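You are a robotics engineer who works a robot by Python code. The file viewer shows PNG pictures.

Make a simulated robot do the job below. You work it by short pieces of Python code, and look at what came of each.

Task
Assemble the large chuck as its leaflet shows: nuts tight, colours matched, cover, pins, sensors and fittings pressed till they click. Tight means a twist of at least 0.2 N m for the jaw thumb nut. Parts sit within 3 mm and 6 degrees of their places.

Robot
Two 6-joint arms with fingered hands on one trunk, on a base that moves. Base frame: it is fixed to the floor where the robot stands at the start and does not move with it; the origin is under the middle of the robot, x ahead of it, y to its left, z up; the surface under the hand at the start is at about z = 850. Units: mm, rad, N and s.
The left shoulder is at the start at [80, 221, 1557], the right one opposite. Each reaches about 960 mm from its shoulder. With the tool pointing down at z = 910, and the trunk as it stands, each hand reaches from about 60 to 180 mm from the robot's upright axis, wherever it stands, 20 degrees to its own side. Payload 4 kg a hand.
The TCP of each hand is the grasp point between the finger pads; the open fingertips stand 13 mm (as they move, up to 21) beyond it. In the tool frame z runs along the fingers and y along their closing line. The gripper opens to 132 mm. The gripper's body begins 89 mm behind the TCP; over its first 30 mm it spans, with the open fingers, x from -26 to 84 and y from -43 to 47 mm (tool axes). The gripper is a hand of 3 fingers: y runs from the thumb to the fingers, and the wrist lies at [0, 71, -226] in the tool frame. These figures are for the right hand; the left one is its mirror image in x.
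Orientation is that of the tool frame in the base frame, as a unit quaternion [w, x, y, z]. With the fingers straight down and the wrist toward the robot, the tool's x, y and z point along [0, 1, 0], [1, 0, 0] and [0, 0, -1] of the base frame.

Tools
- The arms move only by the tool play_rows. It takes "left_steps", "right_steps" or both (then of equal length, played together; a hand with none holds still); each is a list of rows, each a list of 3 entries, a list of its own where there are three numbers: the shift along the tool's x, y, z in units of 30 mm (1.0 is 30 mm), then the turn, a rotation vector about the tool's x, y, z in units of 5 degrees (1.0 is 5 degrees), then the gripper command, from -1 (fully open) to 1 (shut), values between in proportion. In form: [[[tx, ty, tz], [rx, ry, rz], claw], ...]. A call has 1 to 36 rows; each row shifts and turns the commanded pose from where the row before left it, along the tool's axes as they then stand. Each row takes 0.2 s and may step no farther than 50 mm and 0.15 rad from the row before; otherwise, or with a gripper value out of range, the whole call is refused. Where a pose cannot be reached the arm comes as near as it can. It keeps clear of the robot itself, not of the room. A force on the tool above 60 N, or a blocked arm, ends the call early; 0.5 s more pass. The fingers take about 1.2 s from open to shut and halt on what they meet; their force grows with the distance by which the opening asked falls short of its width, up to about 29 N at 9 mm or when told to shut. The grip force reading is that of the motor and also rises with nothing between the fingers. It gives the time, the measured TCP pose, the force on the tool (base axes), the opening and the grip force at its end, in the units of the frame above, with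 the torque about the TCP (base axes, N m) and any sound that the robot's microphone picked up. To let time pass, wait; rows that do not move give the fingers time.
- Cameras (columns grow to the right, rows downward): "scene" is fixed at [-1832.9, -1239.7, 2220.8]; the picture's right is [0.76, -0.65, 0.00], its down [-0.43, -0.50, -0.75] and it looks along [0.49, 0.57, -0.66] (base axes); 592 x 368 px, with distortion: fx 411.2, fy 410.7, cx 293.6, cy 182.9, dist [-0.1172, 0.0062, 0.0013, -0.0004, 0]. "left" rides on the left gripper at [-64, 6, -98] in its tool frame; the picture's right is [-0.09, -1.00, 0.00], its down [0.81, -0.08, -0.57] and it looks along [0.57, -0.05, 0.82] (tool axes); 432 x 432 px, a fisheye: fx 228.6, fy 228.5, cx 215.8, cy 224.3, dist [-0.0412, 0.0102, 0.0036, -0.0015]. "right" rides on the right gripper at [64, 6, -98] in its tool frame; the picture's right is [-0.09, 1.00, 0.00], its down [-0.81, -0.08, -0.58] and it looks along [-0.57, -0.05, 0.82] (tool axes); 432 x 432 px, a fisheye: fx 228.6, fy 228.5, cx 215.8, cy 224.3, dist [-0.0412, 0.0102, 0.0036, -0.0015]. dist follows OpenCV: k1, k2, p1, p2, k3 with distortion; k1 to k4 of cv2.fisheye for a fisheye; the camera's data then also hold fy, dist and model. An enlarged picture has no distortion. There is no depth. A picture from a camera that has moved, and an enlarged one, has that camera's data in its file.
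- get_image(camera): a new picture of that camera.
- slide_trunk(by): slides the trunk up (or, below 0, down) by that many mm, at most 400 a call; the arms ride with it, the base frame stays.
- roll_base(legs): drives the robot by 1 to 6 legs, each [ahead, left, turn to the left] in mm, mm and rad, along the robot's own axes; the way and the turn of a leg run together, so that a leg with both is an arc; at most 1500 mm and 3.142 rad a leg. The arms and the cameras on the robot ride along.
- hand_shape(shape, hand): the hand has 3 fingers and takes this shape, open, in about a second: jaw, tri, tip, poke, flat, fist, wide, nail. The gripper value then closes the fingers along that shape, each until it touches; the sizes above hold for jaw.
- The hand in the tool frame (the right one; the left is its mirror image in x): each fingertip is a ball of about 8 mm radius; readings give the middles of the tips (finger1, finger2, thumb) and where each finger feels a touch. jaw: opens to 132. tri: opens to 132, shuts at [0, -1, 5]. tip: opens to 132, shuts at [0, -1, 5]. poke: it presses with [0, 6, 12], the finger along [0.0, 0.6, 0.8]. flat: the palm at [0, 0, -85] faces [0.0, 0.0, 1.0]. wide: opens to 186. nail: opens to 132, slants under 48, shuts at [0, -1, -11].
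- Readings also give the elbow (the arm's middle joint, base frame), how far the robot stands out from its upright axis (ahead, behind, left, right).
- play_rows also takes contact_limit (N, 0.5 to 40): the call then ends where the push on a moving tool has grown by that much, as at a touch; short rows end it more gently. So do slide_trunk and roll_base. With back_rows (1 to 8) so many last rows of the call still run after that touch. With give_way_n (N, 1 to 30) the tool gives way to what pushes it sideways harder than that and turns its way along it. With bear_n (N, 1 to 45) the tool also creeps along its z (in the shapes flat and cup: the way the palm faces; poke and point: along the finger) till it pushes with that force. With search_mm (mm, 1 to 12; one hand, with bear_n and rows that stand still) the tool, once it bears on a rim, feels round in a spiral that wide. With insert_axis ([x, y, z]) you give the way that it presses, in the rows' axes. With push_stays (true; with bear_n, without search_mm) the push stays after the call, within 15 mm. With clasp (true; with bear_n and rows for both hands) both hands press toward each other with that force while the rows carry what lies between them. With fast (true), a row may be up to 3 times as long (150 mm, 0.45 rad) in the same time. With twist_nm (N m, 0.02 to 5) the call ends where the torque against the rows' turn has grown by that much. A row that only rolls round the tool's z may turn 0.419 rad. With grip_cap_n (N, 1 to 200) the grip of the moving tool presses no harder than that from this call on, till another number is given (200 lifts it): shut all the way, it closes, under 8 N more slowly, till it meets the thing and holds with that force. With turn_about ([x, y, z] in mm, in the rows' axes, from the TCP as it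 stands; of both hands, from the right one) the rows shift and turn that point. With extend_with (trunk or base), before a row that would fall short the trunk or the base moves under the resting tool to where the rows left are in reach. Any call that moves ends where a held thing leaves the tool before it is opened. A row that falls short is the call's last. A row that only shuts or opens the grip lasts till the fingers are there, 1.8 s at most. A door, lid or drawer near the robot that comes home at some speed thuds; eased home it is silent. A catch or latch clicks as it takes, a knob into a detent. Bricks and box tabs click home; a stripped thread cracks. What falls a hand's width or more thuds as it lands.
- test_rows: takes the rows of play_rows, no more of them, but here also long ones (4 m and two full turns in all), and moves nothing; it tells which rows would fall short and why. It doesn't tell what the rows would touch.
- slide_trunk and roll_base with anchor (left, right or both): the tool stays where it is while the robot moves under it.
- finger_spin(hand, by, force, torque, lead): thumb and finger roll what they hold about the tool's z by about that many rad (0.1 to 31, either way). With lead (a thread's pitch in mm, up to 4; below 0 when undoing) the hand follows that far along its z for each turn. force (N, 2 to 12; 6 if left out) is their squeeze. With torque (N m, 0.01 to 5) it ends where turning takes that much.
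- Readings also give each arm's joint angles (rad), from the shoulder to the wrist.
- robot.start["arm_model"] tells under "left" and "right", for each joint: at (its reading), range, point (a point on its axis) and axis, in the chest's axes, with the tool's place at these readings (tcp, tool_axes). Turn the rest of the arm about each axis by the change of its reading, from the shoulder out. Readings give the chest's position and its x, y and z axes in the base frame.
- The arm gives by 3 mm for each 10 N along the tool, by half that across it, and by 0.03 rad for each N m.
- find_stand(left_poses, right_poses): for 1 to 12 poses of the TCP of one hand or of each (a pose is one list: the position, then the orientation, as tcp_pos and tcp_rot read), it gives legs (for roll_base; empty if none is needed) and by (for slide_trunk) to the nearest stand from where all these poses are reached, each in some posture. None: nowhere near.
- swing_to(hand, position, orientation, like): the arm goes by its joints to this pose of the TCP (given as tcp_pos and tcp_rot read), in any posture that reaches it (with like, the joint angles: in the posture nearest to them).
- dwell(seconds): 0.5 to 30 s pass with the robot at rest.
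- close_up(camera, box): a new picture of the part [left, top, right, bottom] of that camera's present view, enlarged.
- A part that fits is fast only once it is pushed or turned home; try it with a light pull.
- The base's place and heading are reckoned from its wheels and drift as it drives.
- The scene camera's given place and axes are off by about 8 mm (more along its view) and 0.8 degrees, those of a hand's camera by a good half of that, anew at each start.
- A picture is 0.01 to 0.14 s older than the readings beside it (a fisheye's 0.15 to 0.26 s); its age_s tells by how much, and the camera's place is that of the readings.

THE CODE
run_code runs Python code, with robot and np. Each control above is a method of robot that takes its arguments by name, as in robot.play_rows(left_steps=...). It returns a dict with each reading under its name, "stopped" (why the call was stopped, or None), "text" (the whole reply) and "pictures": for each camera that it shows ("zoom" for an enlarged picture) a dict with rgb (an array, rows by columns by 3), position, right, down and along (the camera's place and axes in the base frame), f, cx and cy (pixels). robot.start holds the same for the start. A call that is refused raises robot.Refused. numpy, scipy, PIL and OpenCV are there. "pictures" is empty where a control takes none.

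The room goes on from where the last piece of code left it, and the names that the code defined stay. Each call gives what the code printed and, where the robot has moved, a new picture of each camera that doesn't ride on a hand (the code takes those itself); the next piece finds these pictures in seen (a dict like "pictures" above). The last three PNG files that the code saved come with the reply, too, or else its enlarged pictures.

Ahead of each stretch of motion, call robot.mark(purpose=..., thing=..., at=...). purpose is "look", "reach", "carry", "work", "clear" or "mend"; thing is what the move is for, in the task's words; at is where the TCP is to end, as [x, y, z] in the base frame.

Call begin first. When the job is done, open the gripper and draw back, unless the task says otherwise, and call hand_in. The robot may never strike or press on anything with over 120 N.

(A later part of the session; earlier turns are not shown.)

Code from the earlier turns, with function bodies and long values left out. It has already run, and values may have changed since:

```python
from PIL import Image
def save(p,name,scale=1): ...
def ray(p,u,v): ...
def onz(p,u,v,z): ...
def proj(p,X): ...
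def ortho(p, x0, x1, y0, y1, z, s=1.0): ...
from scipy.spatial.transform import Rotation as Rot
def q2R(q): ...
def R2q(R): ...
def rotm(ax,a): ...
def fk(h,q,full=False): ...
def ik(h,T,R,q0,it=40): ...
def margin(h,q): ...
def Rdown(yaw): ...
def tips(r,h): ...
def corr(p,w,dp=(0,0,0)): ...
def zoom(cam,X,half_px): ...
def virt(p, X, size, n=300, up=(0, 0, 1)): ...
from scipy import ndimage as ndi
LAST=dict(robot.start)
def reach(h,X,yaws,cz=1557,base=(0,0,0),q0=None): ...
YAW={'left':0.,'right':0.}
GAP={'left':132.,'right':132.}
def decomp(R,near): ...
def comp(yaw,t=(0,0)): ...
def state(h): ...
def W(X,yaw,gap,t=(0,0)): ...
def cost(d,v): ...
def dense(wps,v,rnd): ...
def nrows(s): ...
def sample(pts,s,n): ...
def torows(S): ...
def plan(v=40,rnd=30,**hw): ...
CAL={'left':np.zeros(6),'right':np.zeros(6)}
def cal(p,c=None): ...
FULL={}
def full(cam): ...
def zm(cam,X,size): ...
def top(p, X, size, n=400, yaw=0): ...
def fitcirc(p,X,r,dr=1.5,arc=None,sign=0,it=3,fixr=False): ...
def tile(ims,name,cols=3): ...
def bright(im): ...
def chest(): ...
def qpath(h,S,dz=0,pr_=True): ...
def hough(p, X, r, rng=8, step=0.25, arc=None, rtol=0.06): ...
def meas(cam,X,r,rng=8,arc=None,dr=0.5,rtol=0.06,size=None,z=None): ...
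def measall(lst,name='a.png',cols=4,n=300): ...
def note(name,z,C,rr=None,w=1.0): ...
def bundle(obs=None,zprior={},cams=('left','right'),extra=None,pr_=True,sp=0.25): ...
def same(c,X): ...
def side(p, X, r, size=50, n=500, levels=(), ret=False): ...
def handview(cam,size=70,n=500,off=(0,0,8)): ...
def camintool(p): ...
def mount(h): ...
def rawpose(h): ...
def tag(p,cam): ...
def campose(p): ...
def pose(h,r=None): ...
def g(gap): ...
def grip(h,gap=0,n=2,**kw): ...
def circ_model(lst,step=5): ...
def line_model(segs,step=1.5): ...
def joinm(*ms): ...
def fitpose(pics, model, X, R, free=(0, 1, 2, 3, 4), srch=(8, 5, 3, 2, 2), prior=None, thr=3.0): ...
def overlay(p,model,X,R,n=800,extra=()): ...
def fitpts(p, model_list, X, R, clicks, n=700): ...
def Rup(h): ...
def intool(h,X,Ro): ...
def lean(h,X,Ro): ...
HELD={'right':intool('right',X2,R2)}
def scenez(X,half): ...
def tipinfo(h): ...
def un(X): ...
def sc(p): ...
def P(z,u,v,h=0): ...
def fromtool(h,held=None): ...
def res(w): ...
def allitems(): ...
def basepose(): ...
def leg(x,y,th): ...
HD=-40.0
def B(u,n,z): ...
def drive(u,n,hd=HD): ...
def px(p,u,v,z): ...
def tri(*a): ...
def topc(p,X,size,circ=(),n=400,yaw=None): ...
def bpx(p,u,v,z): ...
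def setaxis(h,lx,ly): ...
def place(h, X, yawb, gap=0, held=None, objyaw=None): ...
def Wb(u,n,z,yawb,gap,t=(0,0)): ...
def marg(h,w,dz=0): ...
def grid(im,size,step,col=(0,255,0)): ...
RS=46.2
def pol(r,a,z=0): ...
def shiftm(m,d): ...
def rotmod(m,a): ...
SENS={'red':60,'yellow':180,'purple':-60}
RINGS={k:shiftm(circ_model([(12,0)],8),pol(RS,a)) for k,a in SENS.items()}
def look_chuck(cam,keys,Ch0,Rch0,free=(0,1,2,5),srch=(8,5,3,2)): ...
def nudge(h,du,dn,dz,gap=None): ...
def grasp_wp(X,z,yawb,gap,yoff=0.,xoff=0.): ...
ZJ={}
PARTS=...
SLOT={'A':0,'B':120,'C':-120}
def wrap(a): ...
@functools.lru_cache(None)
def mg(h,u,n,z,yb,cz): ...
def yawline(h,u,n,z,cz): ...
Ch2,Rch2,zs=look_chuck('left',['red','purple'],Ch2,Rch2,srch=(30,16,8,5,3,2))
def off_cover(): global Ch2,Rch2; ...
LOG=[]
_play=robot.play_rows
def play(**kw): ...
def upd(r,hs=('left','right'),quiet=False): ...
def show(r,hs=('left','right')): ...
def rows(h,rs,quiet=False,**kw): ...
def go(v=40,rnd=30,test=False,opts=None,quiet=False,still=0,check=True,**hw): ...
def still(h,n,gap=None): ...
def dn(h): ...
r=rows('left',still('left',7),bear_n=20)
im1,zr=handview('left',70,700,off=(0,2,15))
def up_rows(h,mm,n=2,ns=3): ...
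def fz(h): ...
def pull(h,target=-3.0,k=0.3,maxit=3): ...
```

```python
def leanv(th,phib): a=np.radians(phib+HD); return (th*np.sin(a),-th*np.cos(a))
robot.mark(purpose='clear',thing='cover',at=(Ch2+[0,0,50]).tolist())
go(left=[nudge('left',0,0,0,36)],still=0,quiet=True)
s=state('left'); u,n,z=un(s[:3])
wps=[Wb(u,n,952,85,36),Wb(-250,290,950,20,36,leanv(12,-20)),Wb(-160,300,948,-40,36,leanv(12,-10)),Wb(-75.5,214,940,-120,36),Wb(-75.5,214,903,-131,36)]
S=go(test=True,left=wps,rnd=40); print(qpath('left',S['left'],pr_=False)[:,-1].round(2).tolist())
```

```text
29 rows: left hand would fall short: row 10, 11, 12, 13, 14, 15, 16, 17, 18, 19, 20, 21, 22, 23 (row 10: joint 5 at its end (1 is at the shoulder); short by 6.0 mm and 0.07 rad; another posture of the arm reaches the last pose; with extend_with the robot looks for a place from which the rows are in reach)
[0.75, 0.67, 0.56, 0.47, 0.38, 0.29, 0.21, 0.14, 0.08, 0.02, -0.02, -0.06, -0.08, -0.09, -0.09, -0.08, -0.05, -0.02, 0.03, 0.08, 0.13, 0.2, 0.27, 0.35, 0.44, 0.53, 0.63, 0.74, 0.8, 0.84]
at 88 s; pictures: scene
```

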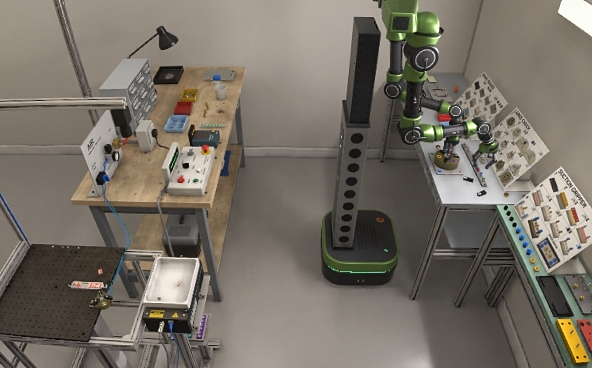

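```python
def autolean(h,wps,v=40,rnd=30,want=0.10):
    pts,s=dense([state(h)]+list(wps),v,rnd); t=np.linspace(0,s[-1],31); S=np.stack([np.interp(t,s,pts[:,k]) for k in range(7)],1)
    c,Rc=chest(); sh=c+Rc@np.array([74,221 if h=='left' else -221,0]); q=np.array(LAST[h+'_joint angles']); need=[]; dirs=[]
    for w in S:
        a=np.arctan2(w[1]-sh[1],w[0]-sh[0]); dv=np.array([np.sin(a),-np.cos(a)]); dirs.append(dv)
        for th in range(0,46,2):
            q,e=ik(h,Rc.T@(w[:3]-c),Rc.T@comp(w[3],w[4:6]+th*dv),q)
            if q[5]>-2.007+want: break
        need.append(th)
    need=np.array(need,float); env=np.array([max(need-1.0*s[-1]/30*3.2*np.abs(np.arange(31)-i)) for i in range(31)]).clip(0); env=np.maximum(ndi.gaussian_filter1d(env,1.0),need*0.95); env[0]=0; env[-1]=0
    S[:,4:6]+=env[:,None]*np.array(dirs); print('lean',env.round().astype(int).tolist()); return list(S[1:])
wps=[Wb(u,n,952,85,36),Wb(-240,340,950,15,36),Wb(-150,340,948,-45,36),Wb(-75.5,214,940,-120,36),Wb(-75.5,214,903,-131,36)]
wp2=autolean('left',wps,rnd=40)
robot.mark(purpose='reach',thing='master jaw',at=B(-75.5,214,868).tolist())
go(left=wp2,rnd=5,still=1)
HJ=18.
def mjmodel(p,X,R,parts='tsd',L=22.,Wd=10.):
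    # origin: middle of the top face, x outward
    c=R.T@(p['position']-X); segs=[]; e=0.6
    for sx in (-1,1):
        near=c[0]*sx>L; segs.append(([sx*L,-Wd+1.5,-e],[sx*L,Wd-1.5,-e]) if not near else ([sx*(L-e/2),-Wd+1.5,-e/2],[sx*(L-e/2),Wd-1.5,-e/2]))
        if near and 'b' in parts: segs.append(([sx*L,-Wd+1.5,-HJ+e],[sx*L,Wd-1.5,-HJ+e]))
    for sy in (-1,1):
        near=c[1]*sy>Wd; segs.append(([-L+1.5,sy*Wd,-e],[L-1.5,sy*Wd,-e]) if not near else ([-L+1.5,sy*(Wd-e/2),-e/2],[L-1.5,sy*(Wd-e/2),-e/2]))
        if near and 'b' in parts: segs.append(([-L+1.5,sy*Wd,-HJ+e],[L-1.5,sy*Wd,-HJ+e]))
    ms=[line_model(segs,0.8)]
    for k,x0,hh in (('s',8,HS),('d',-8,HDW)):
        if k in parts:
            al=np.arctan2(c[1],c[0]-x0); d=np.hypot(c[1],c[0]-x0); an=np.arccos(min(1,3/d))
            ms.append(line_model([([x0+3*np.cos(al+sg*an),3*np.sin(al+sg*an),1],[x0+3*np.cos(al+sg*an),3*np.sin(al+sg*an),hh-2]) for sg in(-1,1)],0.8))
            if k=='s': ms.append(shiftm(circ_model([(2.15,hh)],15),[x0,0,0]))
    return joinm(*ms)
HS=23.;HDW=10.
def Rb(a): return rotm([0,0,1],np.radians(a+HD))
def yawb(R): return wrap(np.degrees(np.arctan2(R[1,0],R[0,0]))-HD)
X=B(-75.5,214,866.3); Ro=Rb(139); zz=zm('left',X,70)
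X,Ro,n_=fitpose(zz,mjmodel(zz,X,Ro,'t'),X,Ro,free=(0,1,5),srch=(25,15,8,4,2)); print(un(X),yawb(Ro),n_)
X,Ro,n_=fitpose(zz,mjmodel(zz,X,Ro,'t'),X,Ro,free=(0,1,2,5),srch=(3,2)); print(un(X),yawb(Ro),n_)
Image.fromarray(overlay(zz,mjmodel(zz,X,Ro,'tsdb'),X,Ro,900)).save('a.png')
```

```text
lean [0, 0, 0, 1, 3, 6, 8, 11, 14, 17, 20, 22, 23, 24, 24, 23, 22, 20, 18, 15, 12, 9, 6, 4, 2, 0, 0, 0, 0, 0, 0]
t 94.3 stopped: None
  left unz [-74.5 212.4 906.1] yawb -131.0 tilt [ 0.1 -0.2] F [-0.1 -0.3  0. ] M [0.0, 0.02, 0.03] gap 35.7 gf 0.2
     miss left [ 1.  -1.6  3.1] [ 0.   0.1 -0.2]
[-75.8 215.3 866.3] 138.9202062106777 (38, 144)
[-75.5 215.1 867.1] 138.833752845206 (68, 144)
at 94 s; pictures: scene, a.png
```

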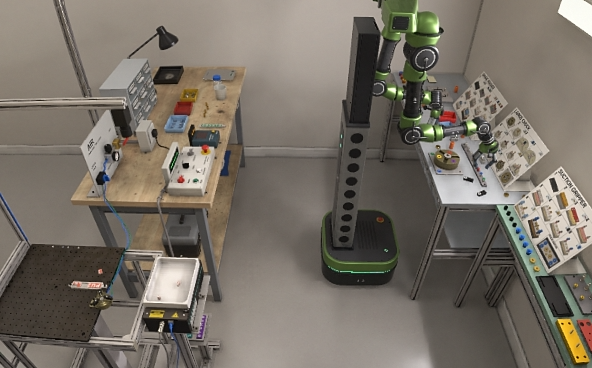

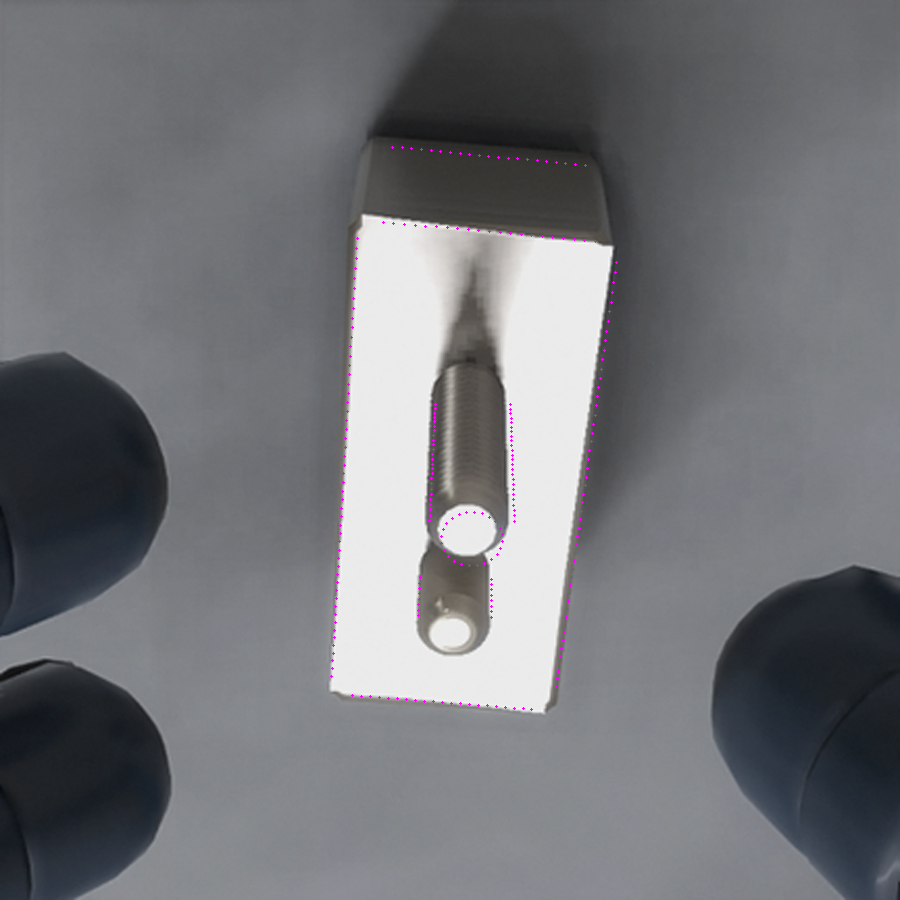

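```python
Xm,Rm=X,Ro
z3j=cal(ZJ['mj3'][0]); ims=[]
X,Ro,n_=fitpose(z3j,mjmodel(z3j,B(-328,449.5,866.5),Rb(91),'t'),B(-328,449.5,866.5),Rb(91),free=(0,1,5),srch=(14,8,4,2)); X,Ro,n_=fitpose(z3j,mjmodel(z3j,X,Ro,'t'),X,Ro,free=(0,1,2,5),srch=(3,2)); print(un(X),yawb(Ro),n_)
for HJ,HS in ((18,22),(20,21)): ims.append(overlay(z3j,mjmodel(z3j,X,Ro,'tsdb'),X,Ro,800))
tile(ims,'a.png',2); HJ=18;HS=22
```

```text
[-327.8  449.   866.2] 90.94954444257189 (106, 144)
at 94 s; pictures: a.png
```

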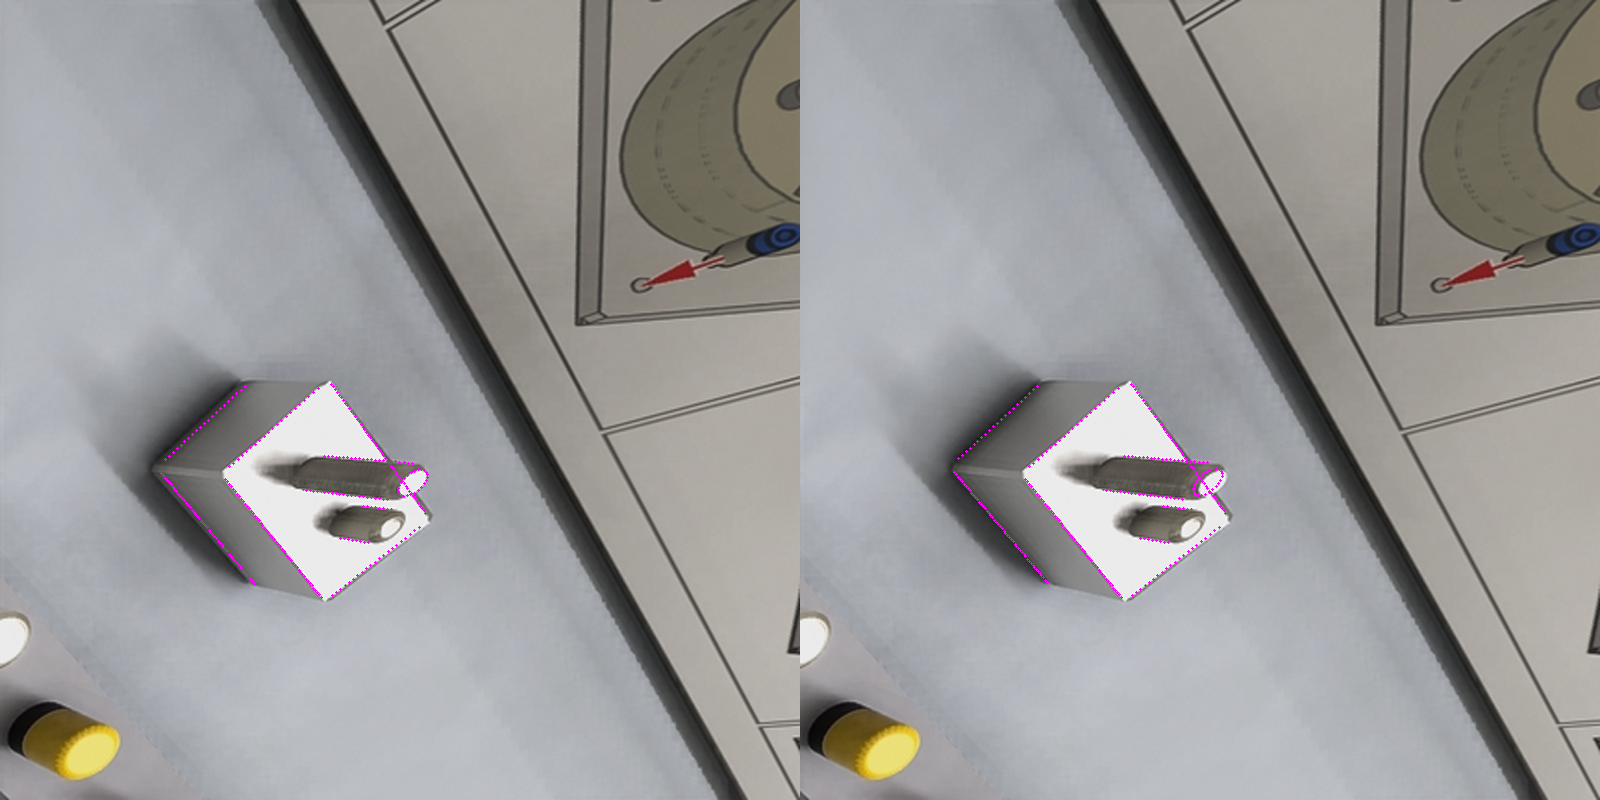

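```python
HJ=20.;HS=22.
for h in CAL: CAL[h][3:]+=mount(h)[1].T@np.array([0,0,-1.8])
Ch2=Ch2+[0,0,1.8]; Xm=Xm+[0,0,1.8]; FULL.clear(); print(un(Ch2),un(Xm))
def fit_mj(cam,X,Ro,free=(0,1,5),srch=(14,8,4,2,2),parts='ts',prior=None,size=70):
    zz=zm(cam,X+[0,0,3],size); X,Ro,n_=fitpose(zz,mjmodel(zz,X,Ro,parts),X,Ro,free=free,srch=srch,prior=prior)
    print('jaw',un(X),'yaw %.2f'%yawb(Ro),'tilt',np.degrees(un(Ro[:,2])[:2]),n_); return X,Ro,zz
go(left=[grasp_wp(Xm,869.8,-131.1,30,0.3)],v=16)
grip('left',0,n=5,grip_cap_n=20)
X,Ro,zz=fit_mj('left',Xm,Rm); HELD['left']=lean('left',X,Ro)
Image.fromarray(overlay(zz,mjmodel(zz,X,Ro,'tsdb'),X,Ro,800)).save('a.png')
```

```text
[-352.9  227.3  901.6] [-75.5 215.1 868.9]
t 95.5 stopped: None
  left unz [-74. 214. 869.] yawb -131.0 tilt [ 0.  -0.2] F [ 0.4 -0.5 -1. ] M [0.0, 0.02, -0.02] gap 30.6 gf 0.1
     miss left [ 1.2 -1.3 -0.8] [ 0.1  0.  -0.2]
t 97.5 stopped: None
  left unz [-74.2 213.7 868.8] yawb -131.0 tilt [-0.  -0.2] F [-0.3 -0.1  0.1] M [-0.02, 0.02, 0.01] gap 17.7 gf 19.7
     tips [[-12.5, 16.0, 5.5], [11.4, 15.2, 5.0], [-0.5, -15.7, 3.1]] touch [[-12.2, 10.5, 4.6], [10.8, 9.7, 5.4], [-0.4, -10.6, 3.9]]
jaw [-75.3 213.9 868.9] yaw 138.44 tilt [0. 0.] (51, 214)
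in tool [0.88, 0.75, -0.06] axis lean deg (x,y) [ 0.1 -0.2]
at 98 s; pictures: scene, a.png
```

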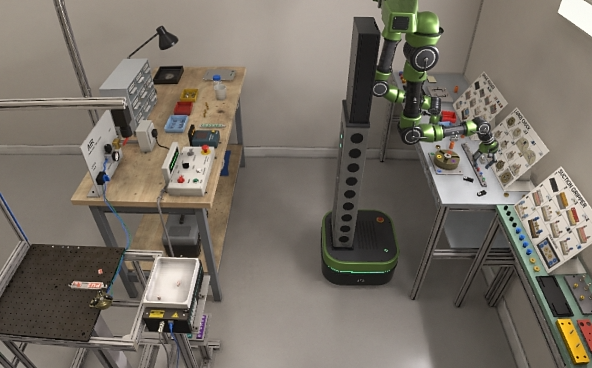

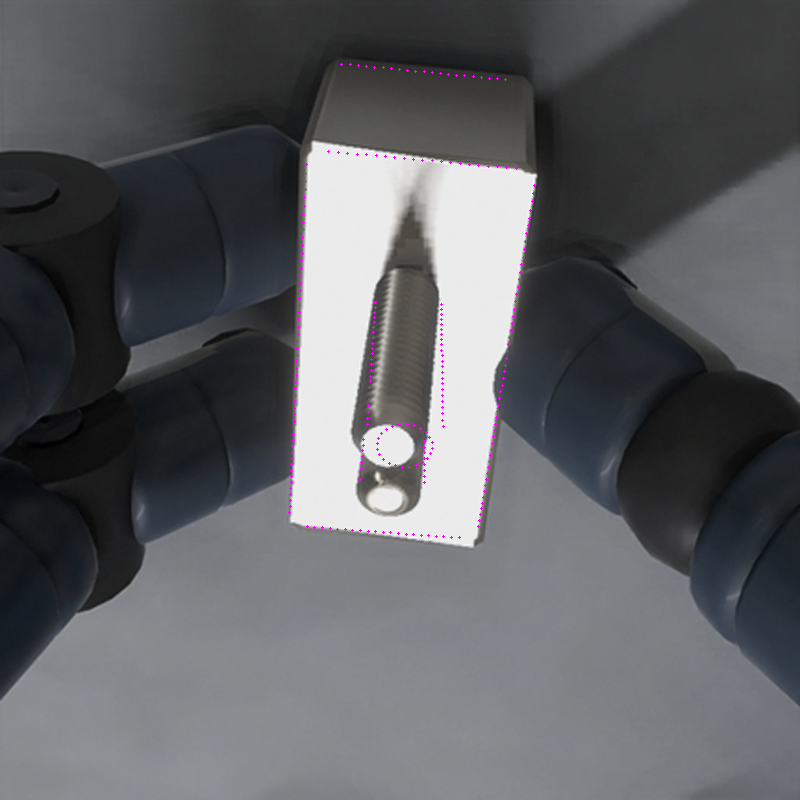

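```python
T,R=pose('left'); Ro=Rot.from_rotvec(R[:,0]*np.radians(3.5)).as_matrix()@Ro
X,Ro,zz=fit_mj('left',X+[0,0,0.5],Ro,free=(0,1,2,3,4,5),parts='tsdb',srch=(8,5,3,2,2),prior=[1,1,1,2,2,1]); HELD['left']=lean('left',X,Ro)
im0=overlay(zz,mjmodel(zz,X,Ro,'tsdb'),X,Ro,700)
RJ=42.0
def slotX(k,r=RJ,z=0): return Ch2+Rch2@pol(r,SLOT[k],z)
def slotyaw(k): return yawb(Rch2)+SLOT[k]
robot.mark(purpose='carry',thing='master jaw',at=slotX('B',z=15).tolist())
s=state('left'); w=place('left',slotX('B',z=27),-150,objyaw=slotyaw('B')); w1=w.copy(); w1[2]=945
go(left=[W([s[0],s[1],945],s[3],0),w1,w],v=32,rnd=30,still=2)
def look_chuck(cam,keys,Ch0,Rch0,free=(0,1,2,5),srch=(24,12,6,3,2),extra=None):
    zs=[zm(cam,Ch0+Rch0@(pol(RS,SENS[k]) if k in SENS else FIT[k]),38) for k in keys]
    X,R,n_=fitpose(zs,joinm(*[RINGS[k] for k in keys]),Ch0,Rch0,free=free,srch=srch,prior=[3,3,2,1,1,0.15]); print('chuck',un(X),'rot %.2f'%yawb(R),n_); return X,R,zs
save(full('left'),'left.png',2)
Image.fromarray(im0).save('a.png')
```

```text
jaw [-75.3 213.8 868.2] yaw 138.59 tilt [-3.6 -1. ] (151, 251)
in tool [0.81, 0.74, 0.63] axis lean deg (x,y) [1.7 3.2]
t 100.2 stopped: None
  left unz [-317.6  209.6  928.7] yawb -150.1 tilt [-0.9  3.4] F [-0.   0.2 -2. ] M [-0.01, -0.03, -0.01] gap 17.5 gf 19.7
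     tips [[-11.9, 14.6, 4.7], [11.4, 15.2, 5.0], [-0.5, -15.7, 3.1]] touch [[-12.0, 10.4, 3.7], [10.6, 10.3, 4.5], [-0.3, -9.6, 2.3]]
     miss left [-2.3  2.8 -0.5] [-0.3  0.2 -0.1]
at 100 s; pictures: scene, left.png, a.png
```

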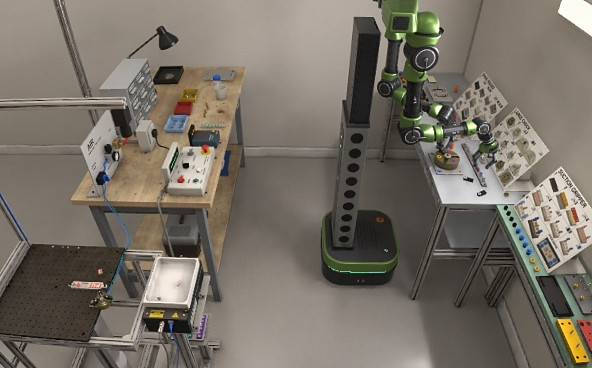

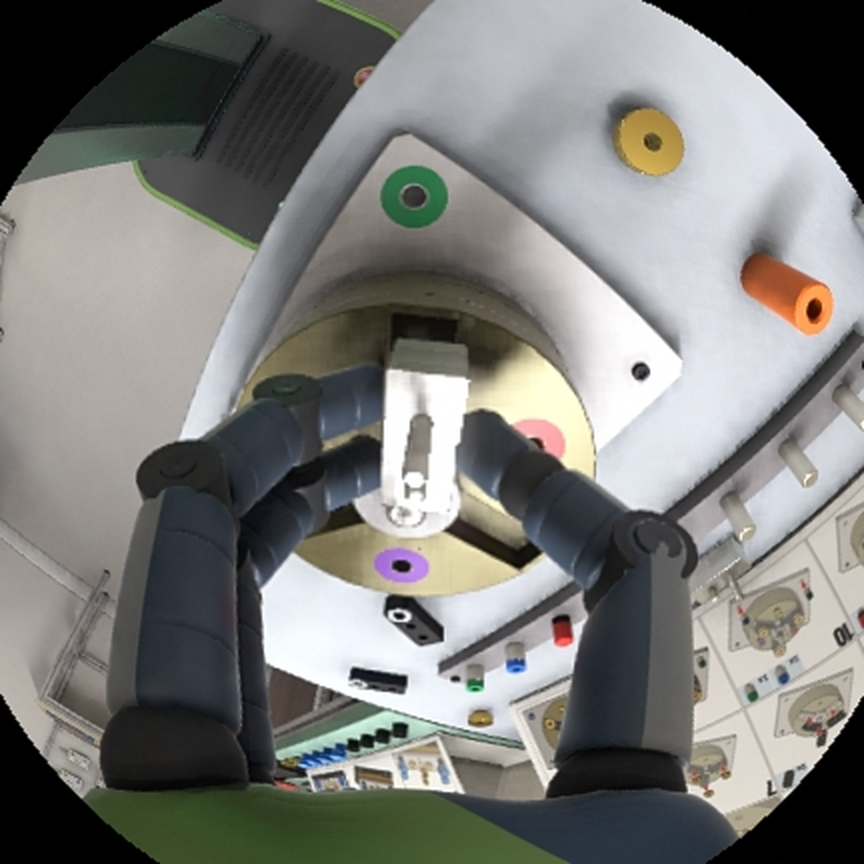

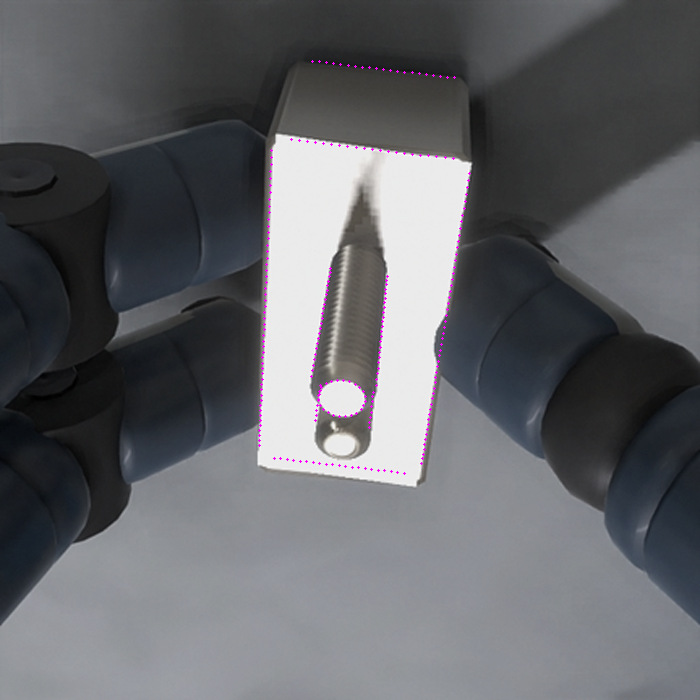

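```python
FIT={'green':np.array([-56,78.3,-43.2]),'blue':np.array([-56,-78.3,-43.2])}
for k in FIT: RINGS[k]=shiftm(circ_model([(12,0)],8),FIT[k])
Ch2,Rch2,zs=look_chuck('left',['green','purple','red'],Ch2,Rch2)
def slotmodel(k): return rotmod(line_model([([24,s*11.0,0],[64,s*11.0,0]) for s in(-1,1)]+[([64.6,-10,0],[64.6,10,0])],1.0),SLOT[k])
X,Ro=fromtool('left')
X,Ro,zz=fit_mj('left',X,Ro,free=(0,1,2,3,4,5),parts='tsdb',srch=(8,5,3,2,2),prior=[1,1,1,2,2,1],size=85); lean('left',X,Ro)
ze=zm('left',slotX('B',60),36)
tile([overlay(zz,mjmodel(zz,X,Ro,'tsdb'),X,Ro,800,[Ch2+slotmodel('B')[0]@Rch2.T]),overlay(ze,mjmodel(ze,X,Ro,'tsdb'),X,Ro,800,[Ch2+slotmodel('B')[0]@Rch2.T])],'a.png',2)
tile([overlay(z,RINGS[k],Ch2,Rch2,400) for z,k in zip(zs,['green','purple','red'])],'b.png',3)
```

```text
chuck [-353.4  225.3  901.7] rot -0.35 (88, 405)
jaw [-318.4  209.3  928.9] yaw 119.76 tilt [-0.9  0. ] (152, 251)
in tool [0.57, 0.64, -0.11] axis lean deg (x,y) [2.2 3.6]
at 100 s; pictures: a.png, b.png
```

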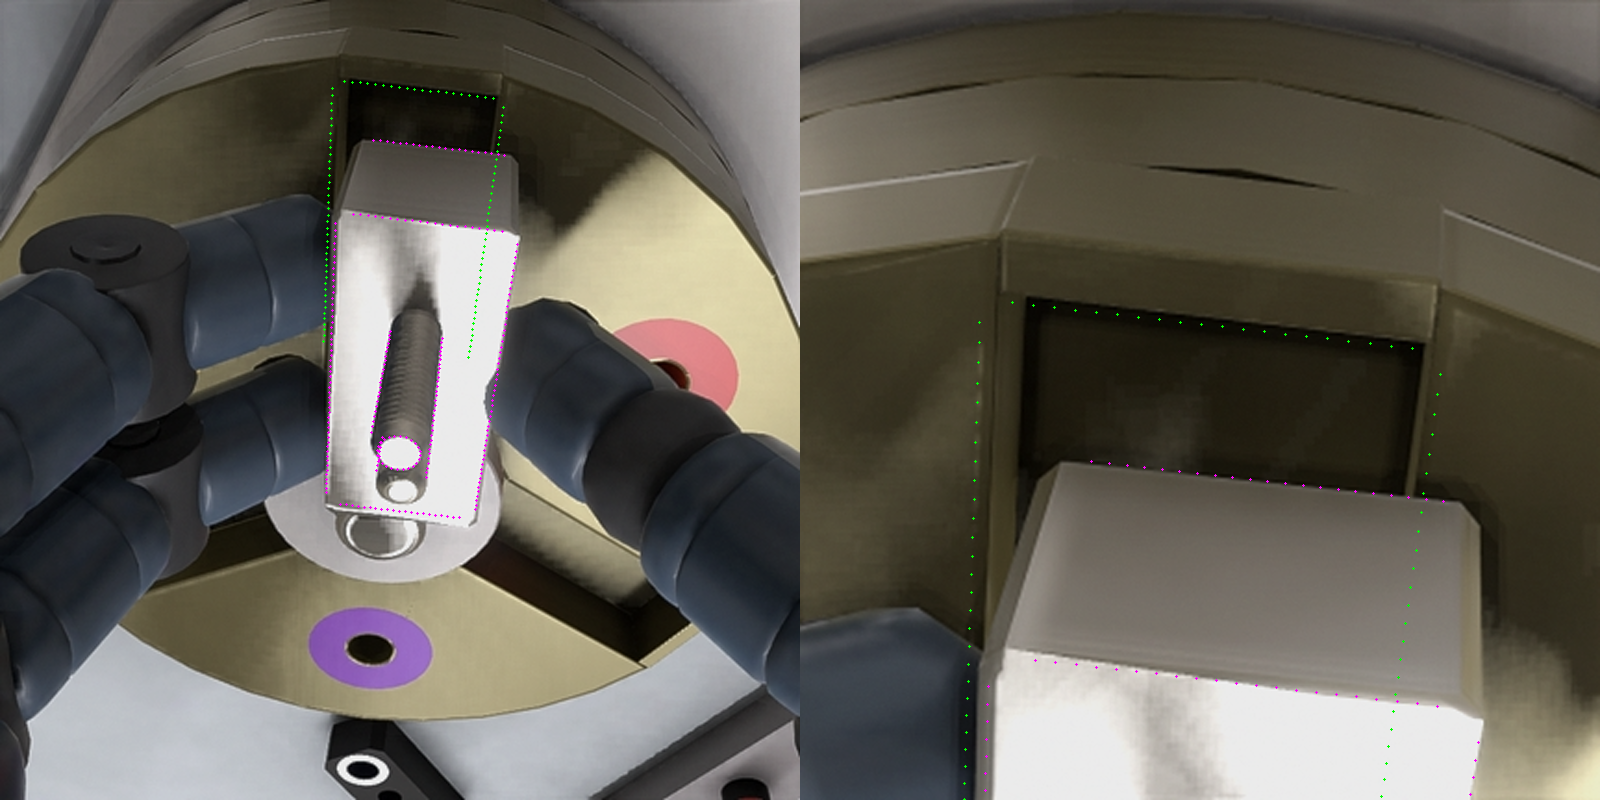

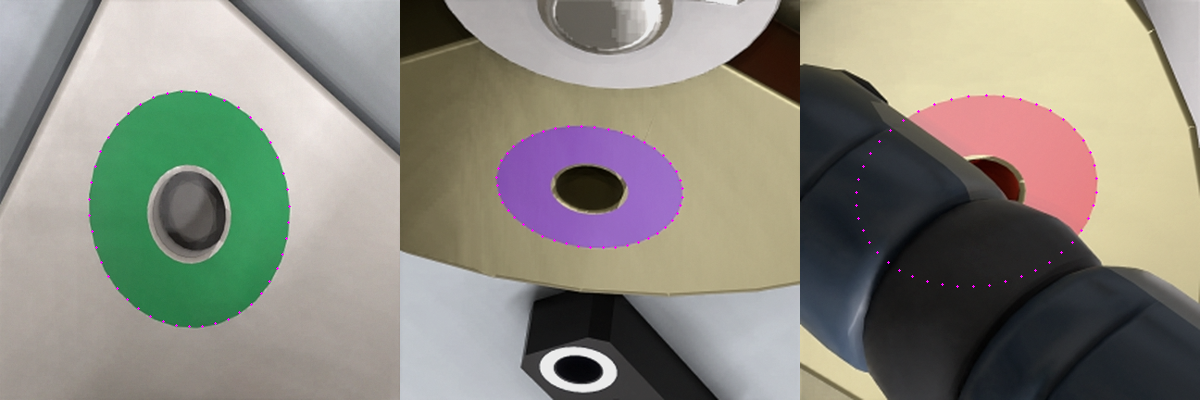

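```python
DM=dict(L=22.,W=10.,H=20.,xs=8.,hs=22.,xd=-8.,hd=10.,rs=2.15)
def mjgroups(p,X,R,D=None):
    D=D or DM; L,Wd,H=D['L'],D['W'],D['H']; c=R.T@(p['position']-X); G={}; e=0.7
    for sx in (-1,1):
        near=c[0]*sx>L
        G['x%+d'%sx]=line_model([([sx*(L-e/2),-Wd+1.5,-e/2],[sx*(L-e/2),Wd-1.5,-e/2])],0.6)
        if near: G['bx']=line_model([([sx*L,-Wd+1.5,-H+e],[sx*L,Wd-1.5,-H+e])],0.6)
    for sy in (-1,1):
        near=c[1]*sy>Wd
        G['y%+d'%sy]=line_model([([-L+1.5,sy*Wd,-e],[L-1.5,sy*Wd,-e])] if not near else [([-L+1.5,sy*(Wd-e/2),-e/2],[L-1.5,sy*(Wd-e/2),-e/2])],1.2)
        if c[1]*sy>Wd+15: G['by']=line_model([([-L+1.5,sy*Wd,-H+e],[L-1.5,sy*Wd,-H+e])],1.2)
    x0,hh=D['xs'],D['hs']; al=np.arctan2(c[1],c[0]-x0); d=np.hypot(c[1],c[0]-x0); an=np.arccos(min(1,3/d))
    if d>30: G['stud']=line_model([([x0+3*np.cos(al+sg*an),3*np.sin(al+sg*an),1],[x0+3*np.cos(al+sg*an),3*np.sin(al+sg*an),hh-3]) for sg in(-1,1)],1.2)
    G['stop']=shiftm(circ_model([(D['rs'],hh)],15),[x0,0,0]); G['dtop']=shiftm(circ_model([(1.5,D['hd'])],20),[D['xd'],0,0])
    return G
def mjmodel(p,X,R,parts=None,D=None): return joinm(*mjgroups(p,X,R,D).values())
ims=[]
for nm,(u,n,a) in {k:PARTS[k] for k in('mj1','mj2','mj3')}.items():
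    p=cal(ZJ[nm][0]); X=B(u,n,869.3); Ro=Rb(a); G=mjgroups(p,X,Ro); m=joinm(*[G[k] for k in G if k[0] in 'xy'])
    X,Ro,n_=fitpose(p,m,X,Ro,free=(0,1,5),srch=(14,8,4,2)); X,Ro,n_=fitpose(p,m,X,Ro,free=(0,1,2,5),srch=(2,2)); print(nm,un(X),yawb(Ro),n_); PARTS[nm]=(un(X)[0],un(X)[1],yawb(Ro))
    im=overlay(p,mjmodel(p,X,Ro),X,Ro,1500); u_,v_=proj(p,X)[0]*1500/432; u_=int(np.clip(u_,400,1100)); v_=int(np.clip(v_,400,1100)); ims.append(im[v_-400:v_+400,u_-400:u_+400])
X,Ro=fromtool('left'); T,R=pose('left'); Ro=Rot.from_rotvec(R[:,1]*np.radians(1.7)).as_matrix()@Ro; X=X+[0,0,1.2]
X,Ro,n_=fitpose(zz,mjmodel(zz,X,Ro),X,Ro,free=range(6),srch=(12,8,5,3,2,2)); print(n_); lean('left',X,Ro); print(un(X-slotX('B')),np.degrees(un(Ro[:,2])))
ims.append(overlay(zz,mjmodel(zz,X,Ro),X,Ro,1200)[150:950,200:1000]); tile(ims,'a.png',2)
```

```text
mj1 [-74.7 216.2 871.1] 139.63524704653696 (84, 124)
mj2 [-118.3  343.4  871.4] 7.59359163942932 (73, 124)
mj3 [-327.3  448.7  868.8] 90.9690973381305 (96, 124)
(113, 224)
in tool [-0.34, 0.79, -1.94] axis lean deg (x,y) [1.3 3.3]
[-0.7  4.2 29. ] [ 0.1 -0.2 57.3]
at 100 s; pictures: a.png
```

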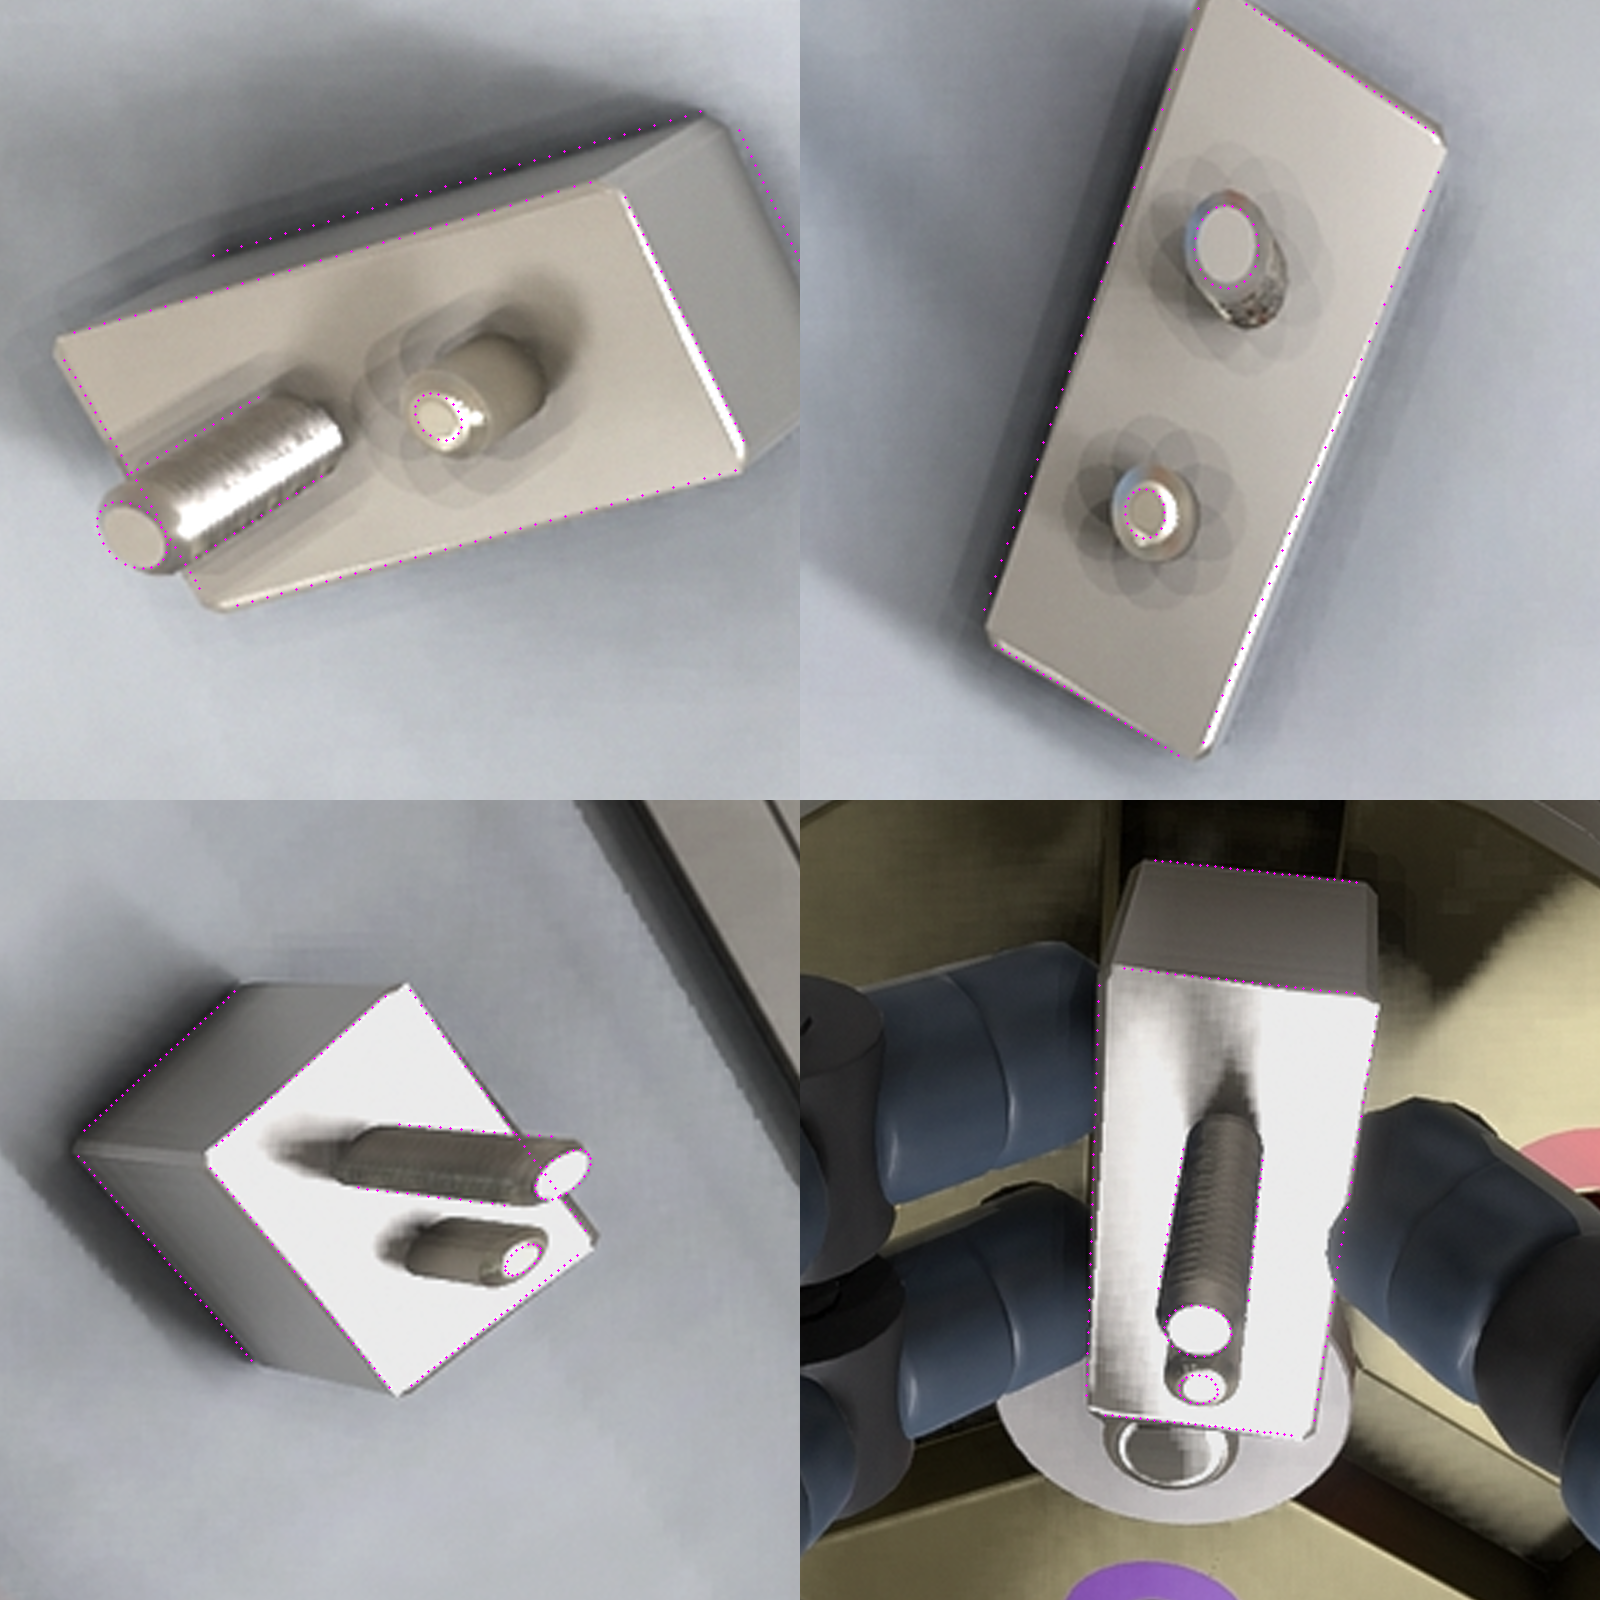

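```python
a,b=intool('left',X,Ro); HELD['left']=(a+np.array([0.35,0,0.55]),b)
def jaw_off(h,k,r=RJ):
    X,Ro=fromtool(h); d=Rb(slotyaw(k)).T@(X-slotX(k,r)); print('off radial,lateral,height',d,'yaw %.2f'%wrap(yawb(Ro)-slotyaw(k)),'tilt',np.degrees(un(Ro[:,2])[:2])); return d
go(left=[place('left',slotX('B',z=28.2),-150,objyaw=slotyaw('B'))],v=4,still=2)
Ch2,Rch2,zs=look_chuck('left',['green','purple','red'],Ch2,Rch2,srch=(10,6,3,2)); d=jaw_off('left','B')
def showlog(n=12):
    for l in LOG[-n:]: print(l['h'],l['t'],'D',l['D'].round(0),'miss',l['T1']-l['T0']-l['D'],'read-cam start',l['r0']-l['T0'],'end',l['r1']-l['T1'],l['plain'])
showlog()
```

```text
t 101.2 stopped: None
  left unz [-317.3  204.   930.5] yawb -150.1 tilt [-0.6  4. ] F [ 0.2  0.  -1.5] M [0.0, 0.02, 0.0] gap 17.7 gf 20.3
     tips [[-11.9, 14.6, 4.7], [11.4, 15.2, 5.0], [-0.5, -15.7, 3.1]] touch [[-12.8, 9.9, 3.4], [11.2, 9.6, 4.8], [0.0, -10.1, 2.5]]
     miss left [-0.7 -1.2  2. ] [0.4 0.  0.5]
chuck [-354.3  224.1  903.7] rot -0.28 (80, 405)
off radial,lateral,height [ 0.1 -0.2 28.2] yaw 0.28 tilt [0.3 0.4]
left 81.4 D [ -1.  -1. -17.] miss [-0.7  0.5  0.9] read-cam start [ 0.8  0.  -1.2] end [ 1.7 -0.6  0.8] True
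left 83.1 D [0. 0. 0.] miss [ 1.  -1.4 -1.5] read-cam start [ 1.7 -0.6  0.8] end [ 0.3  0.3 -0.2] False
left 84.1 D [-0. -0.  7.] miss [ 0.1  0.2 -7. ] read-cam start [ 0.3  0.3 -0.2] end [ 0.3  0.2 -0.2] True
left 85.0 D [ 0. -0.  1.] miss [ 0.1  0.2 -1.4] read-cam start [ 0.3  0.2 -0.2] end [ 0.3  0.2 -0.1] True
left 85.9 D [-0. -0.  1.] miss [ 0.  -0.  -0.6] read-cam start [ 0.3  0.2 -0.1] end [ 0.3  0.3 -0.2] True
left 87.6 D [0. 0. 0.] miss [-0.4  0.6 -0.1] read-cam start [ 0.3  0.3 -0.2] end [ 0.5 -0.1  0.1] True
left 94.3 D [169. 223. -17.] miss [-0.6  1.8  3.1] read-cam start [ 0.5 -0.1  0.1] end [ 1.3 -0.3  0.4] True
left 95.5 D [  2.  -2. -36.] miss [-0.2  1.8 -0.8] read-cam start [ 1.3 -0.3  0.4] end [ 2.3 -1.1 -0.4] True
left 97.5 D [0. 0. 0.] miss [-0.3  0.1 -0.2] read-cam start [ 2.3 -1.1 -0.4] end [ 2.3 -1.2 -0.3] True
left 100.2 D [-160. -180.   60.] miss [ 0.7 -3.6 -0.5] read-cam start [ 2.3 -1.2 -0.3] end [ 1.1 -0.1  0.9] True
left 101.2 D [-3.  4. -0.] miss [-1.4  0.2  2. ] read-cam start [ 1.1 -0.1  0.9] end [ 2.1 -0.  -0.6] True
at 101 s; pictures: scene, 388_zoom.png, 389_zoom.png, 390_zoom.png
```

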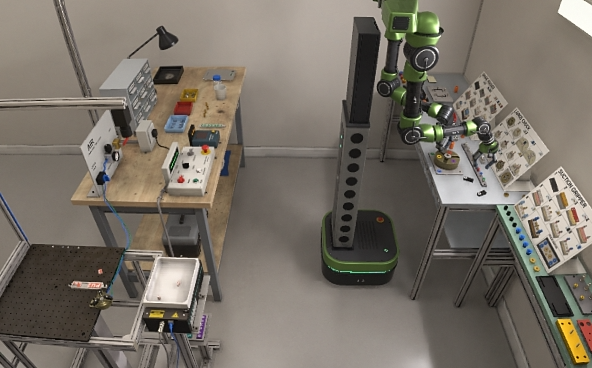

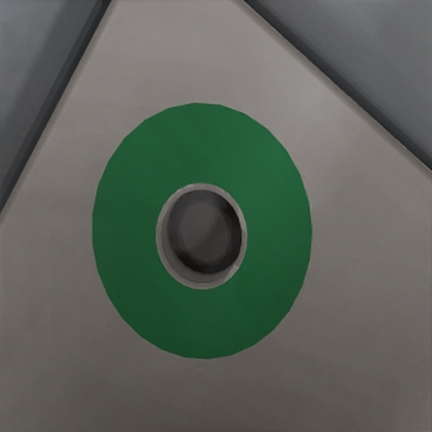

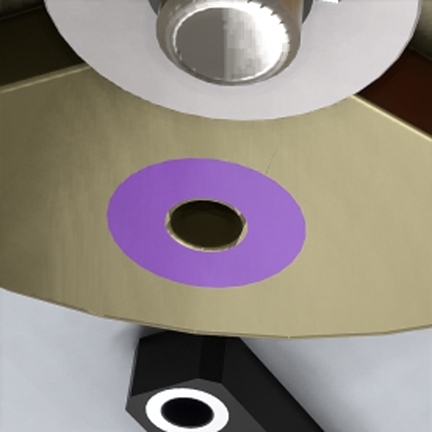

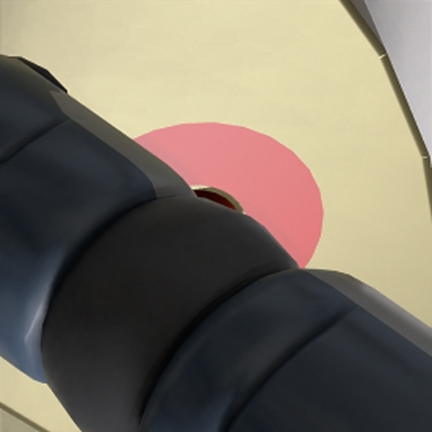

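```python
go(left=[nudge('left',0,0,-12)],v=4,opts=dict(contact_limit=4),still=1)
Ch2,Rch2,zs=look_chuck('left',['green','purple','red'],Ch2,Rch2,srch=(14,8,5,3,2)); d=jaw_off('left','B')
X,Ro=fromtool('left'); zz=zm('left',X,85)
Image.fromarray(overlay(zz,mjmodel(zz,X,Ro),X,Ro,900,[Ch2+slotmodel('B')[0]@Rch2.T])).save('a.png')
```

```text
t 102.5 stopped: None
  left unz [-317.7  205.   918.9] yawb -150.1 tilt [-0.6  3.9] F [0.7 1.2 2.2] M [-0.01, -0.01, -0.01] gap 17.7 gf 19.8
     tips [[-11.9, 14.6, 4.7], [11.4, 15.2, 5.0], [-0.5, -15.7, 3.1]] touch [[-11.6, 10.0, 3.9], [12.0, 9.9, 4.3], [-0.3, -10.2, 3.3]]
     miss left [-0.4  1.   0.4] [-0.  -0.  -0.1]
chuck [-354.4  226.1  901.9] rot -0.28 (77, 405)
off radial,lateral,height [ 0.4  0.8 18.5] yaw 0.28 tilt [0.2 0.4]
at 103 s; pictures: scene, a.png
```

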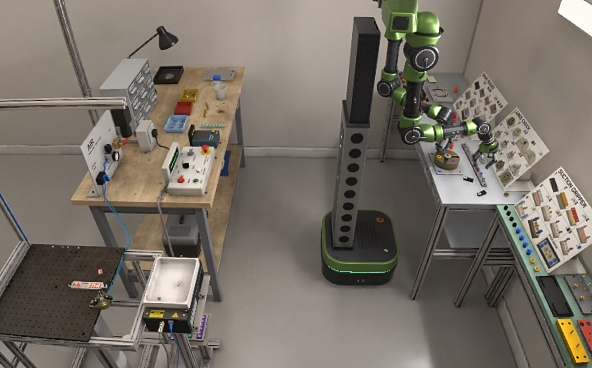

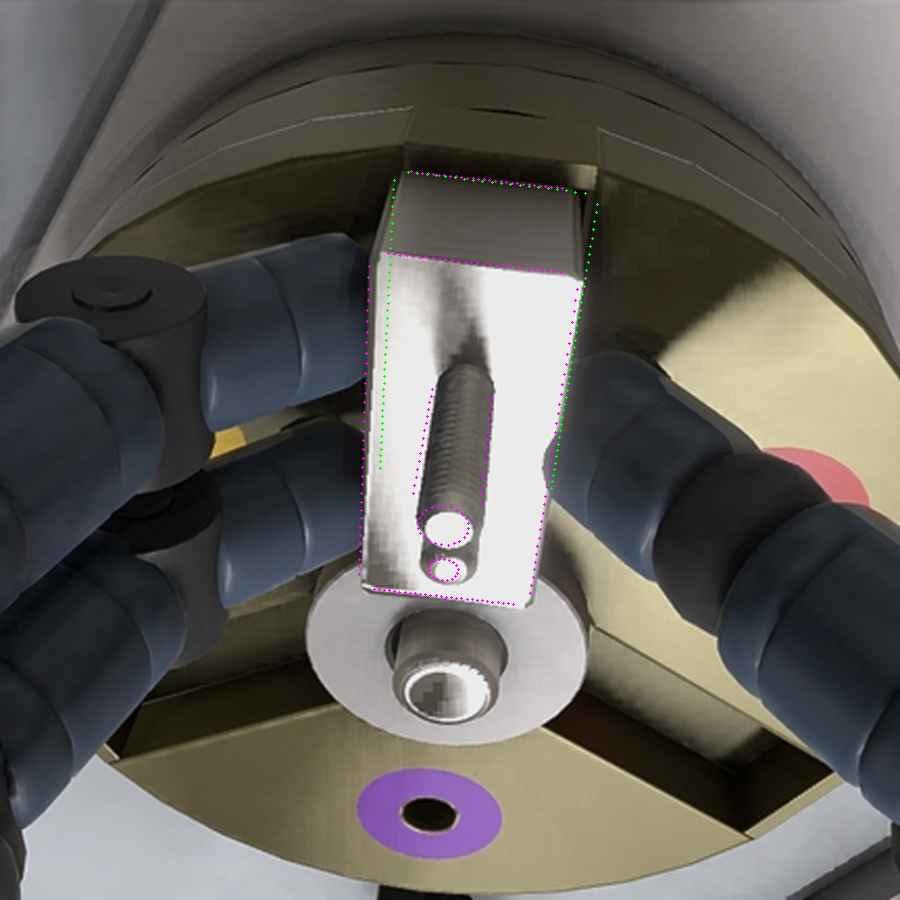

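```python
def slotnudge(h,k,dr,dl,dz,gap=None):
    v=un(Rb(slotyaw(k))@np.array([dr,dl,0.])); return nudge(h,v[0],v[1],dz,gap)
go(left=[slotnudge('left','B',-0.3,-0.8,-0.5),slotnudge('left','B',-0.3,-0.8,-2.5)],v=1.5,rnd=0.1,opts=dict(contact_limit=6),still=2)
Ch2,Rch2,zs=look_chuck('left',['green','purple','red'],Ch2,Rch2,srch=(14,8,5,3,2)); d=jaw_off('left','B')
X,Ro=fromtool('left'); zz=zm('left',X,85)
Image.fromarray(overlay(zz,mjmodel(zz,X,Ro),X,Ro,900,[Ch2+slotmodel('B')[0]@Rch2.T])).save('a.png')
```

```text
t 103.7 stopped: None
  left unz [-315.7  205.1  915.3] yawb -150.2 tilt [-0.6  3.8] F [-1.1  0.4  3.8] M [-0.01, -0.09, 0.02] gap 17.7 gf 20.0
     tips [[-11.3, 14.6, 3.8], [11.4, 15.2, 5.0], [-0.5, -15.7, 3.1]] touch [[-10.9, 9.5, 4.0], [11.4, 9.8, 4.9], [-0.6, -11.1, 4.6]]
     miss left [ 1.9 -0.7 -1.1] [-0.1  0.  -0.1]
chuck [-352.6  225.6  900.9] rot -0.37 (73, 405)
off radial,lateral,height [ 0.3  0.3 15.8] yaw 0.25 tilt [0.1 0.2]
at 104 s; pictures: scene, a.png
```

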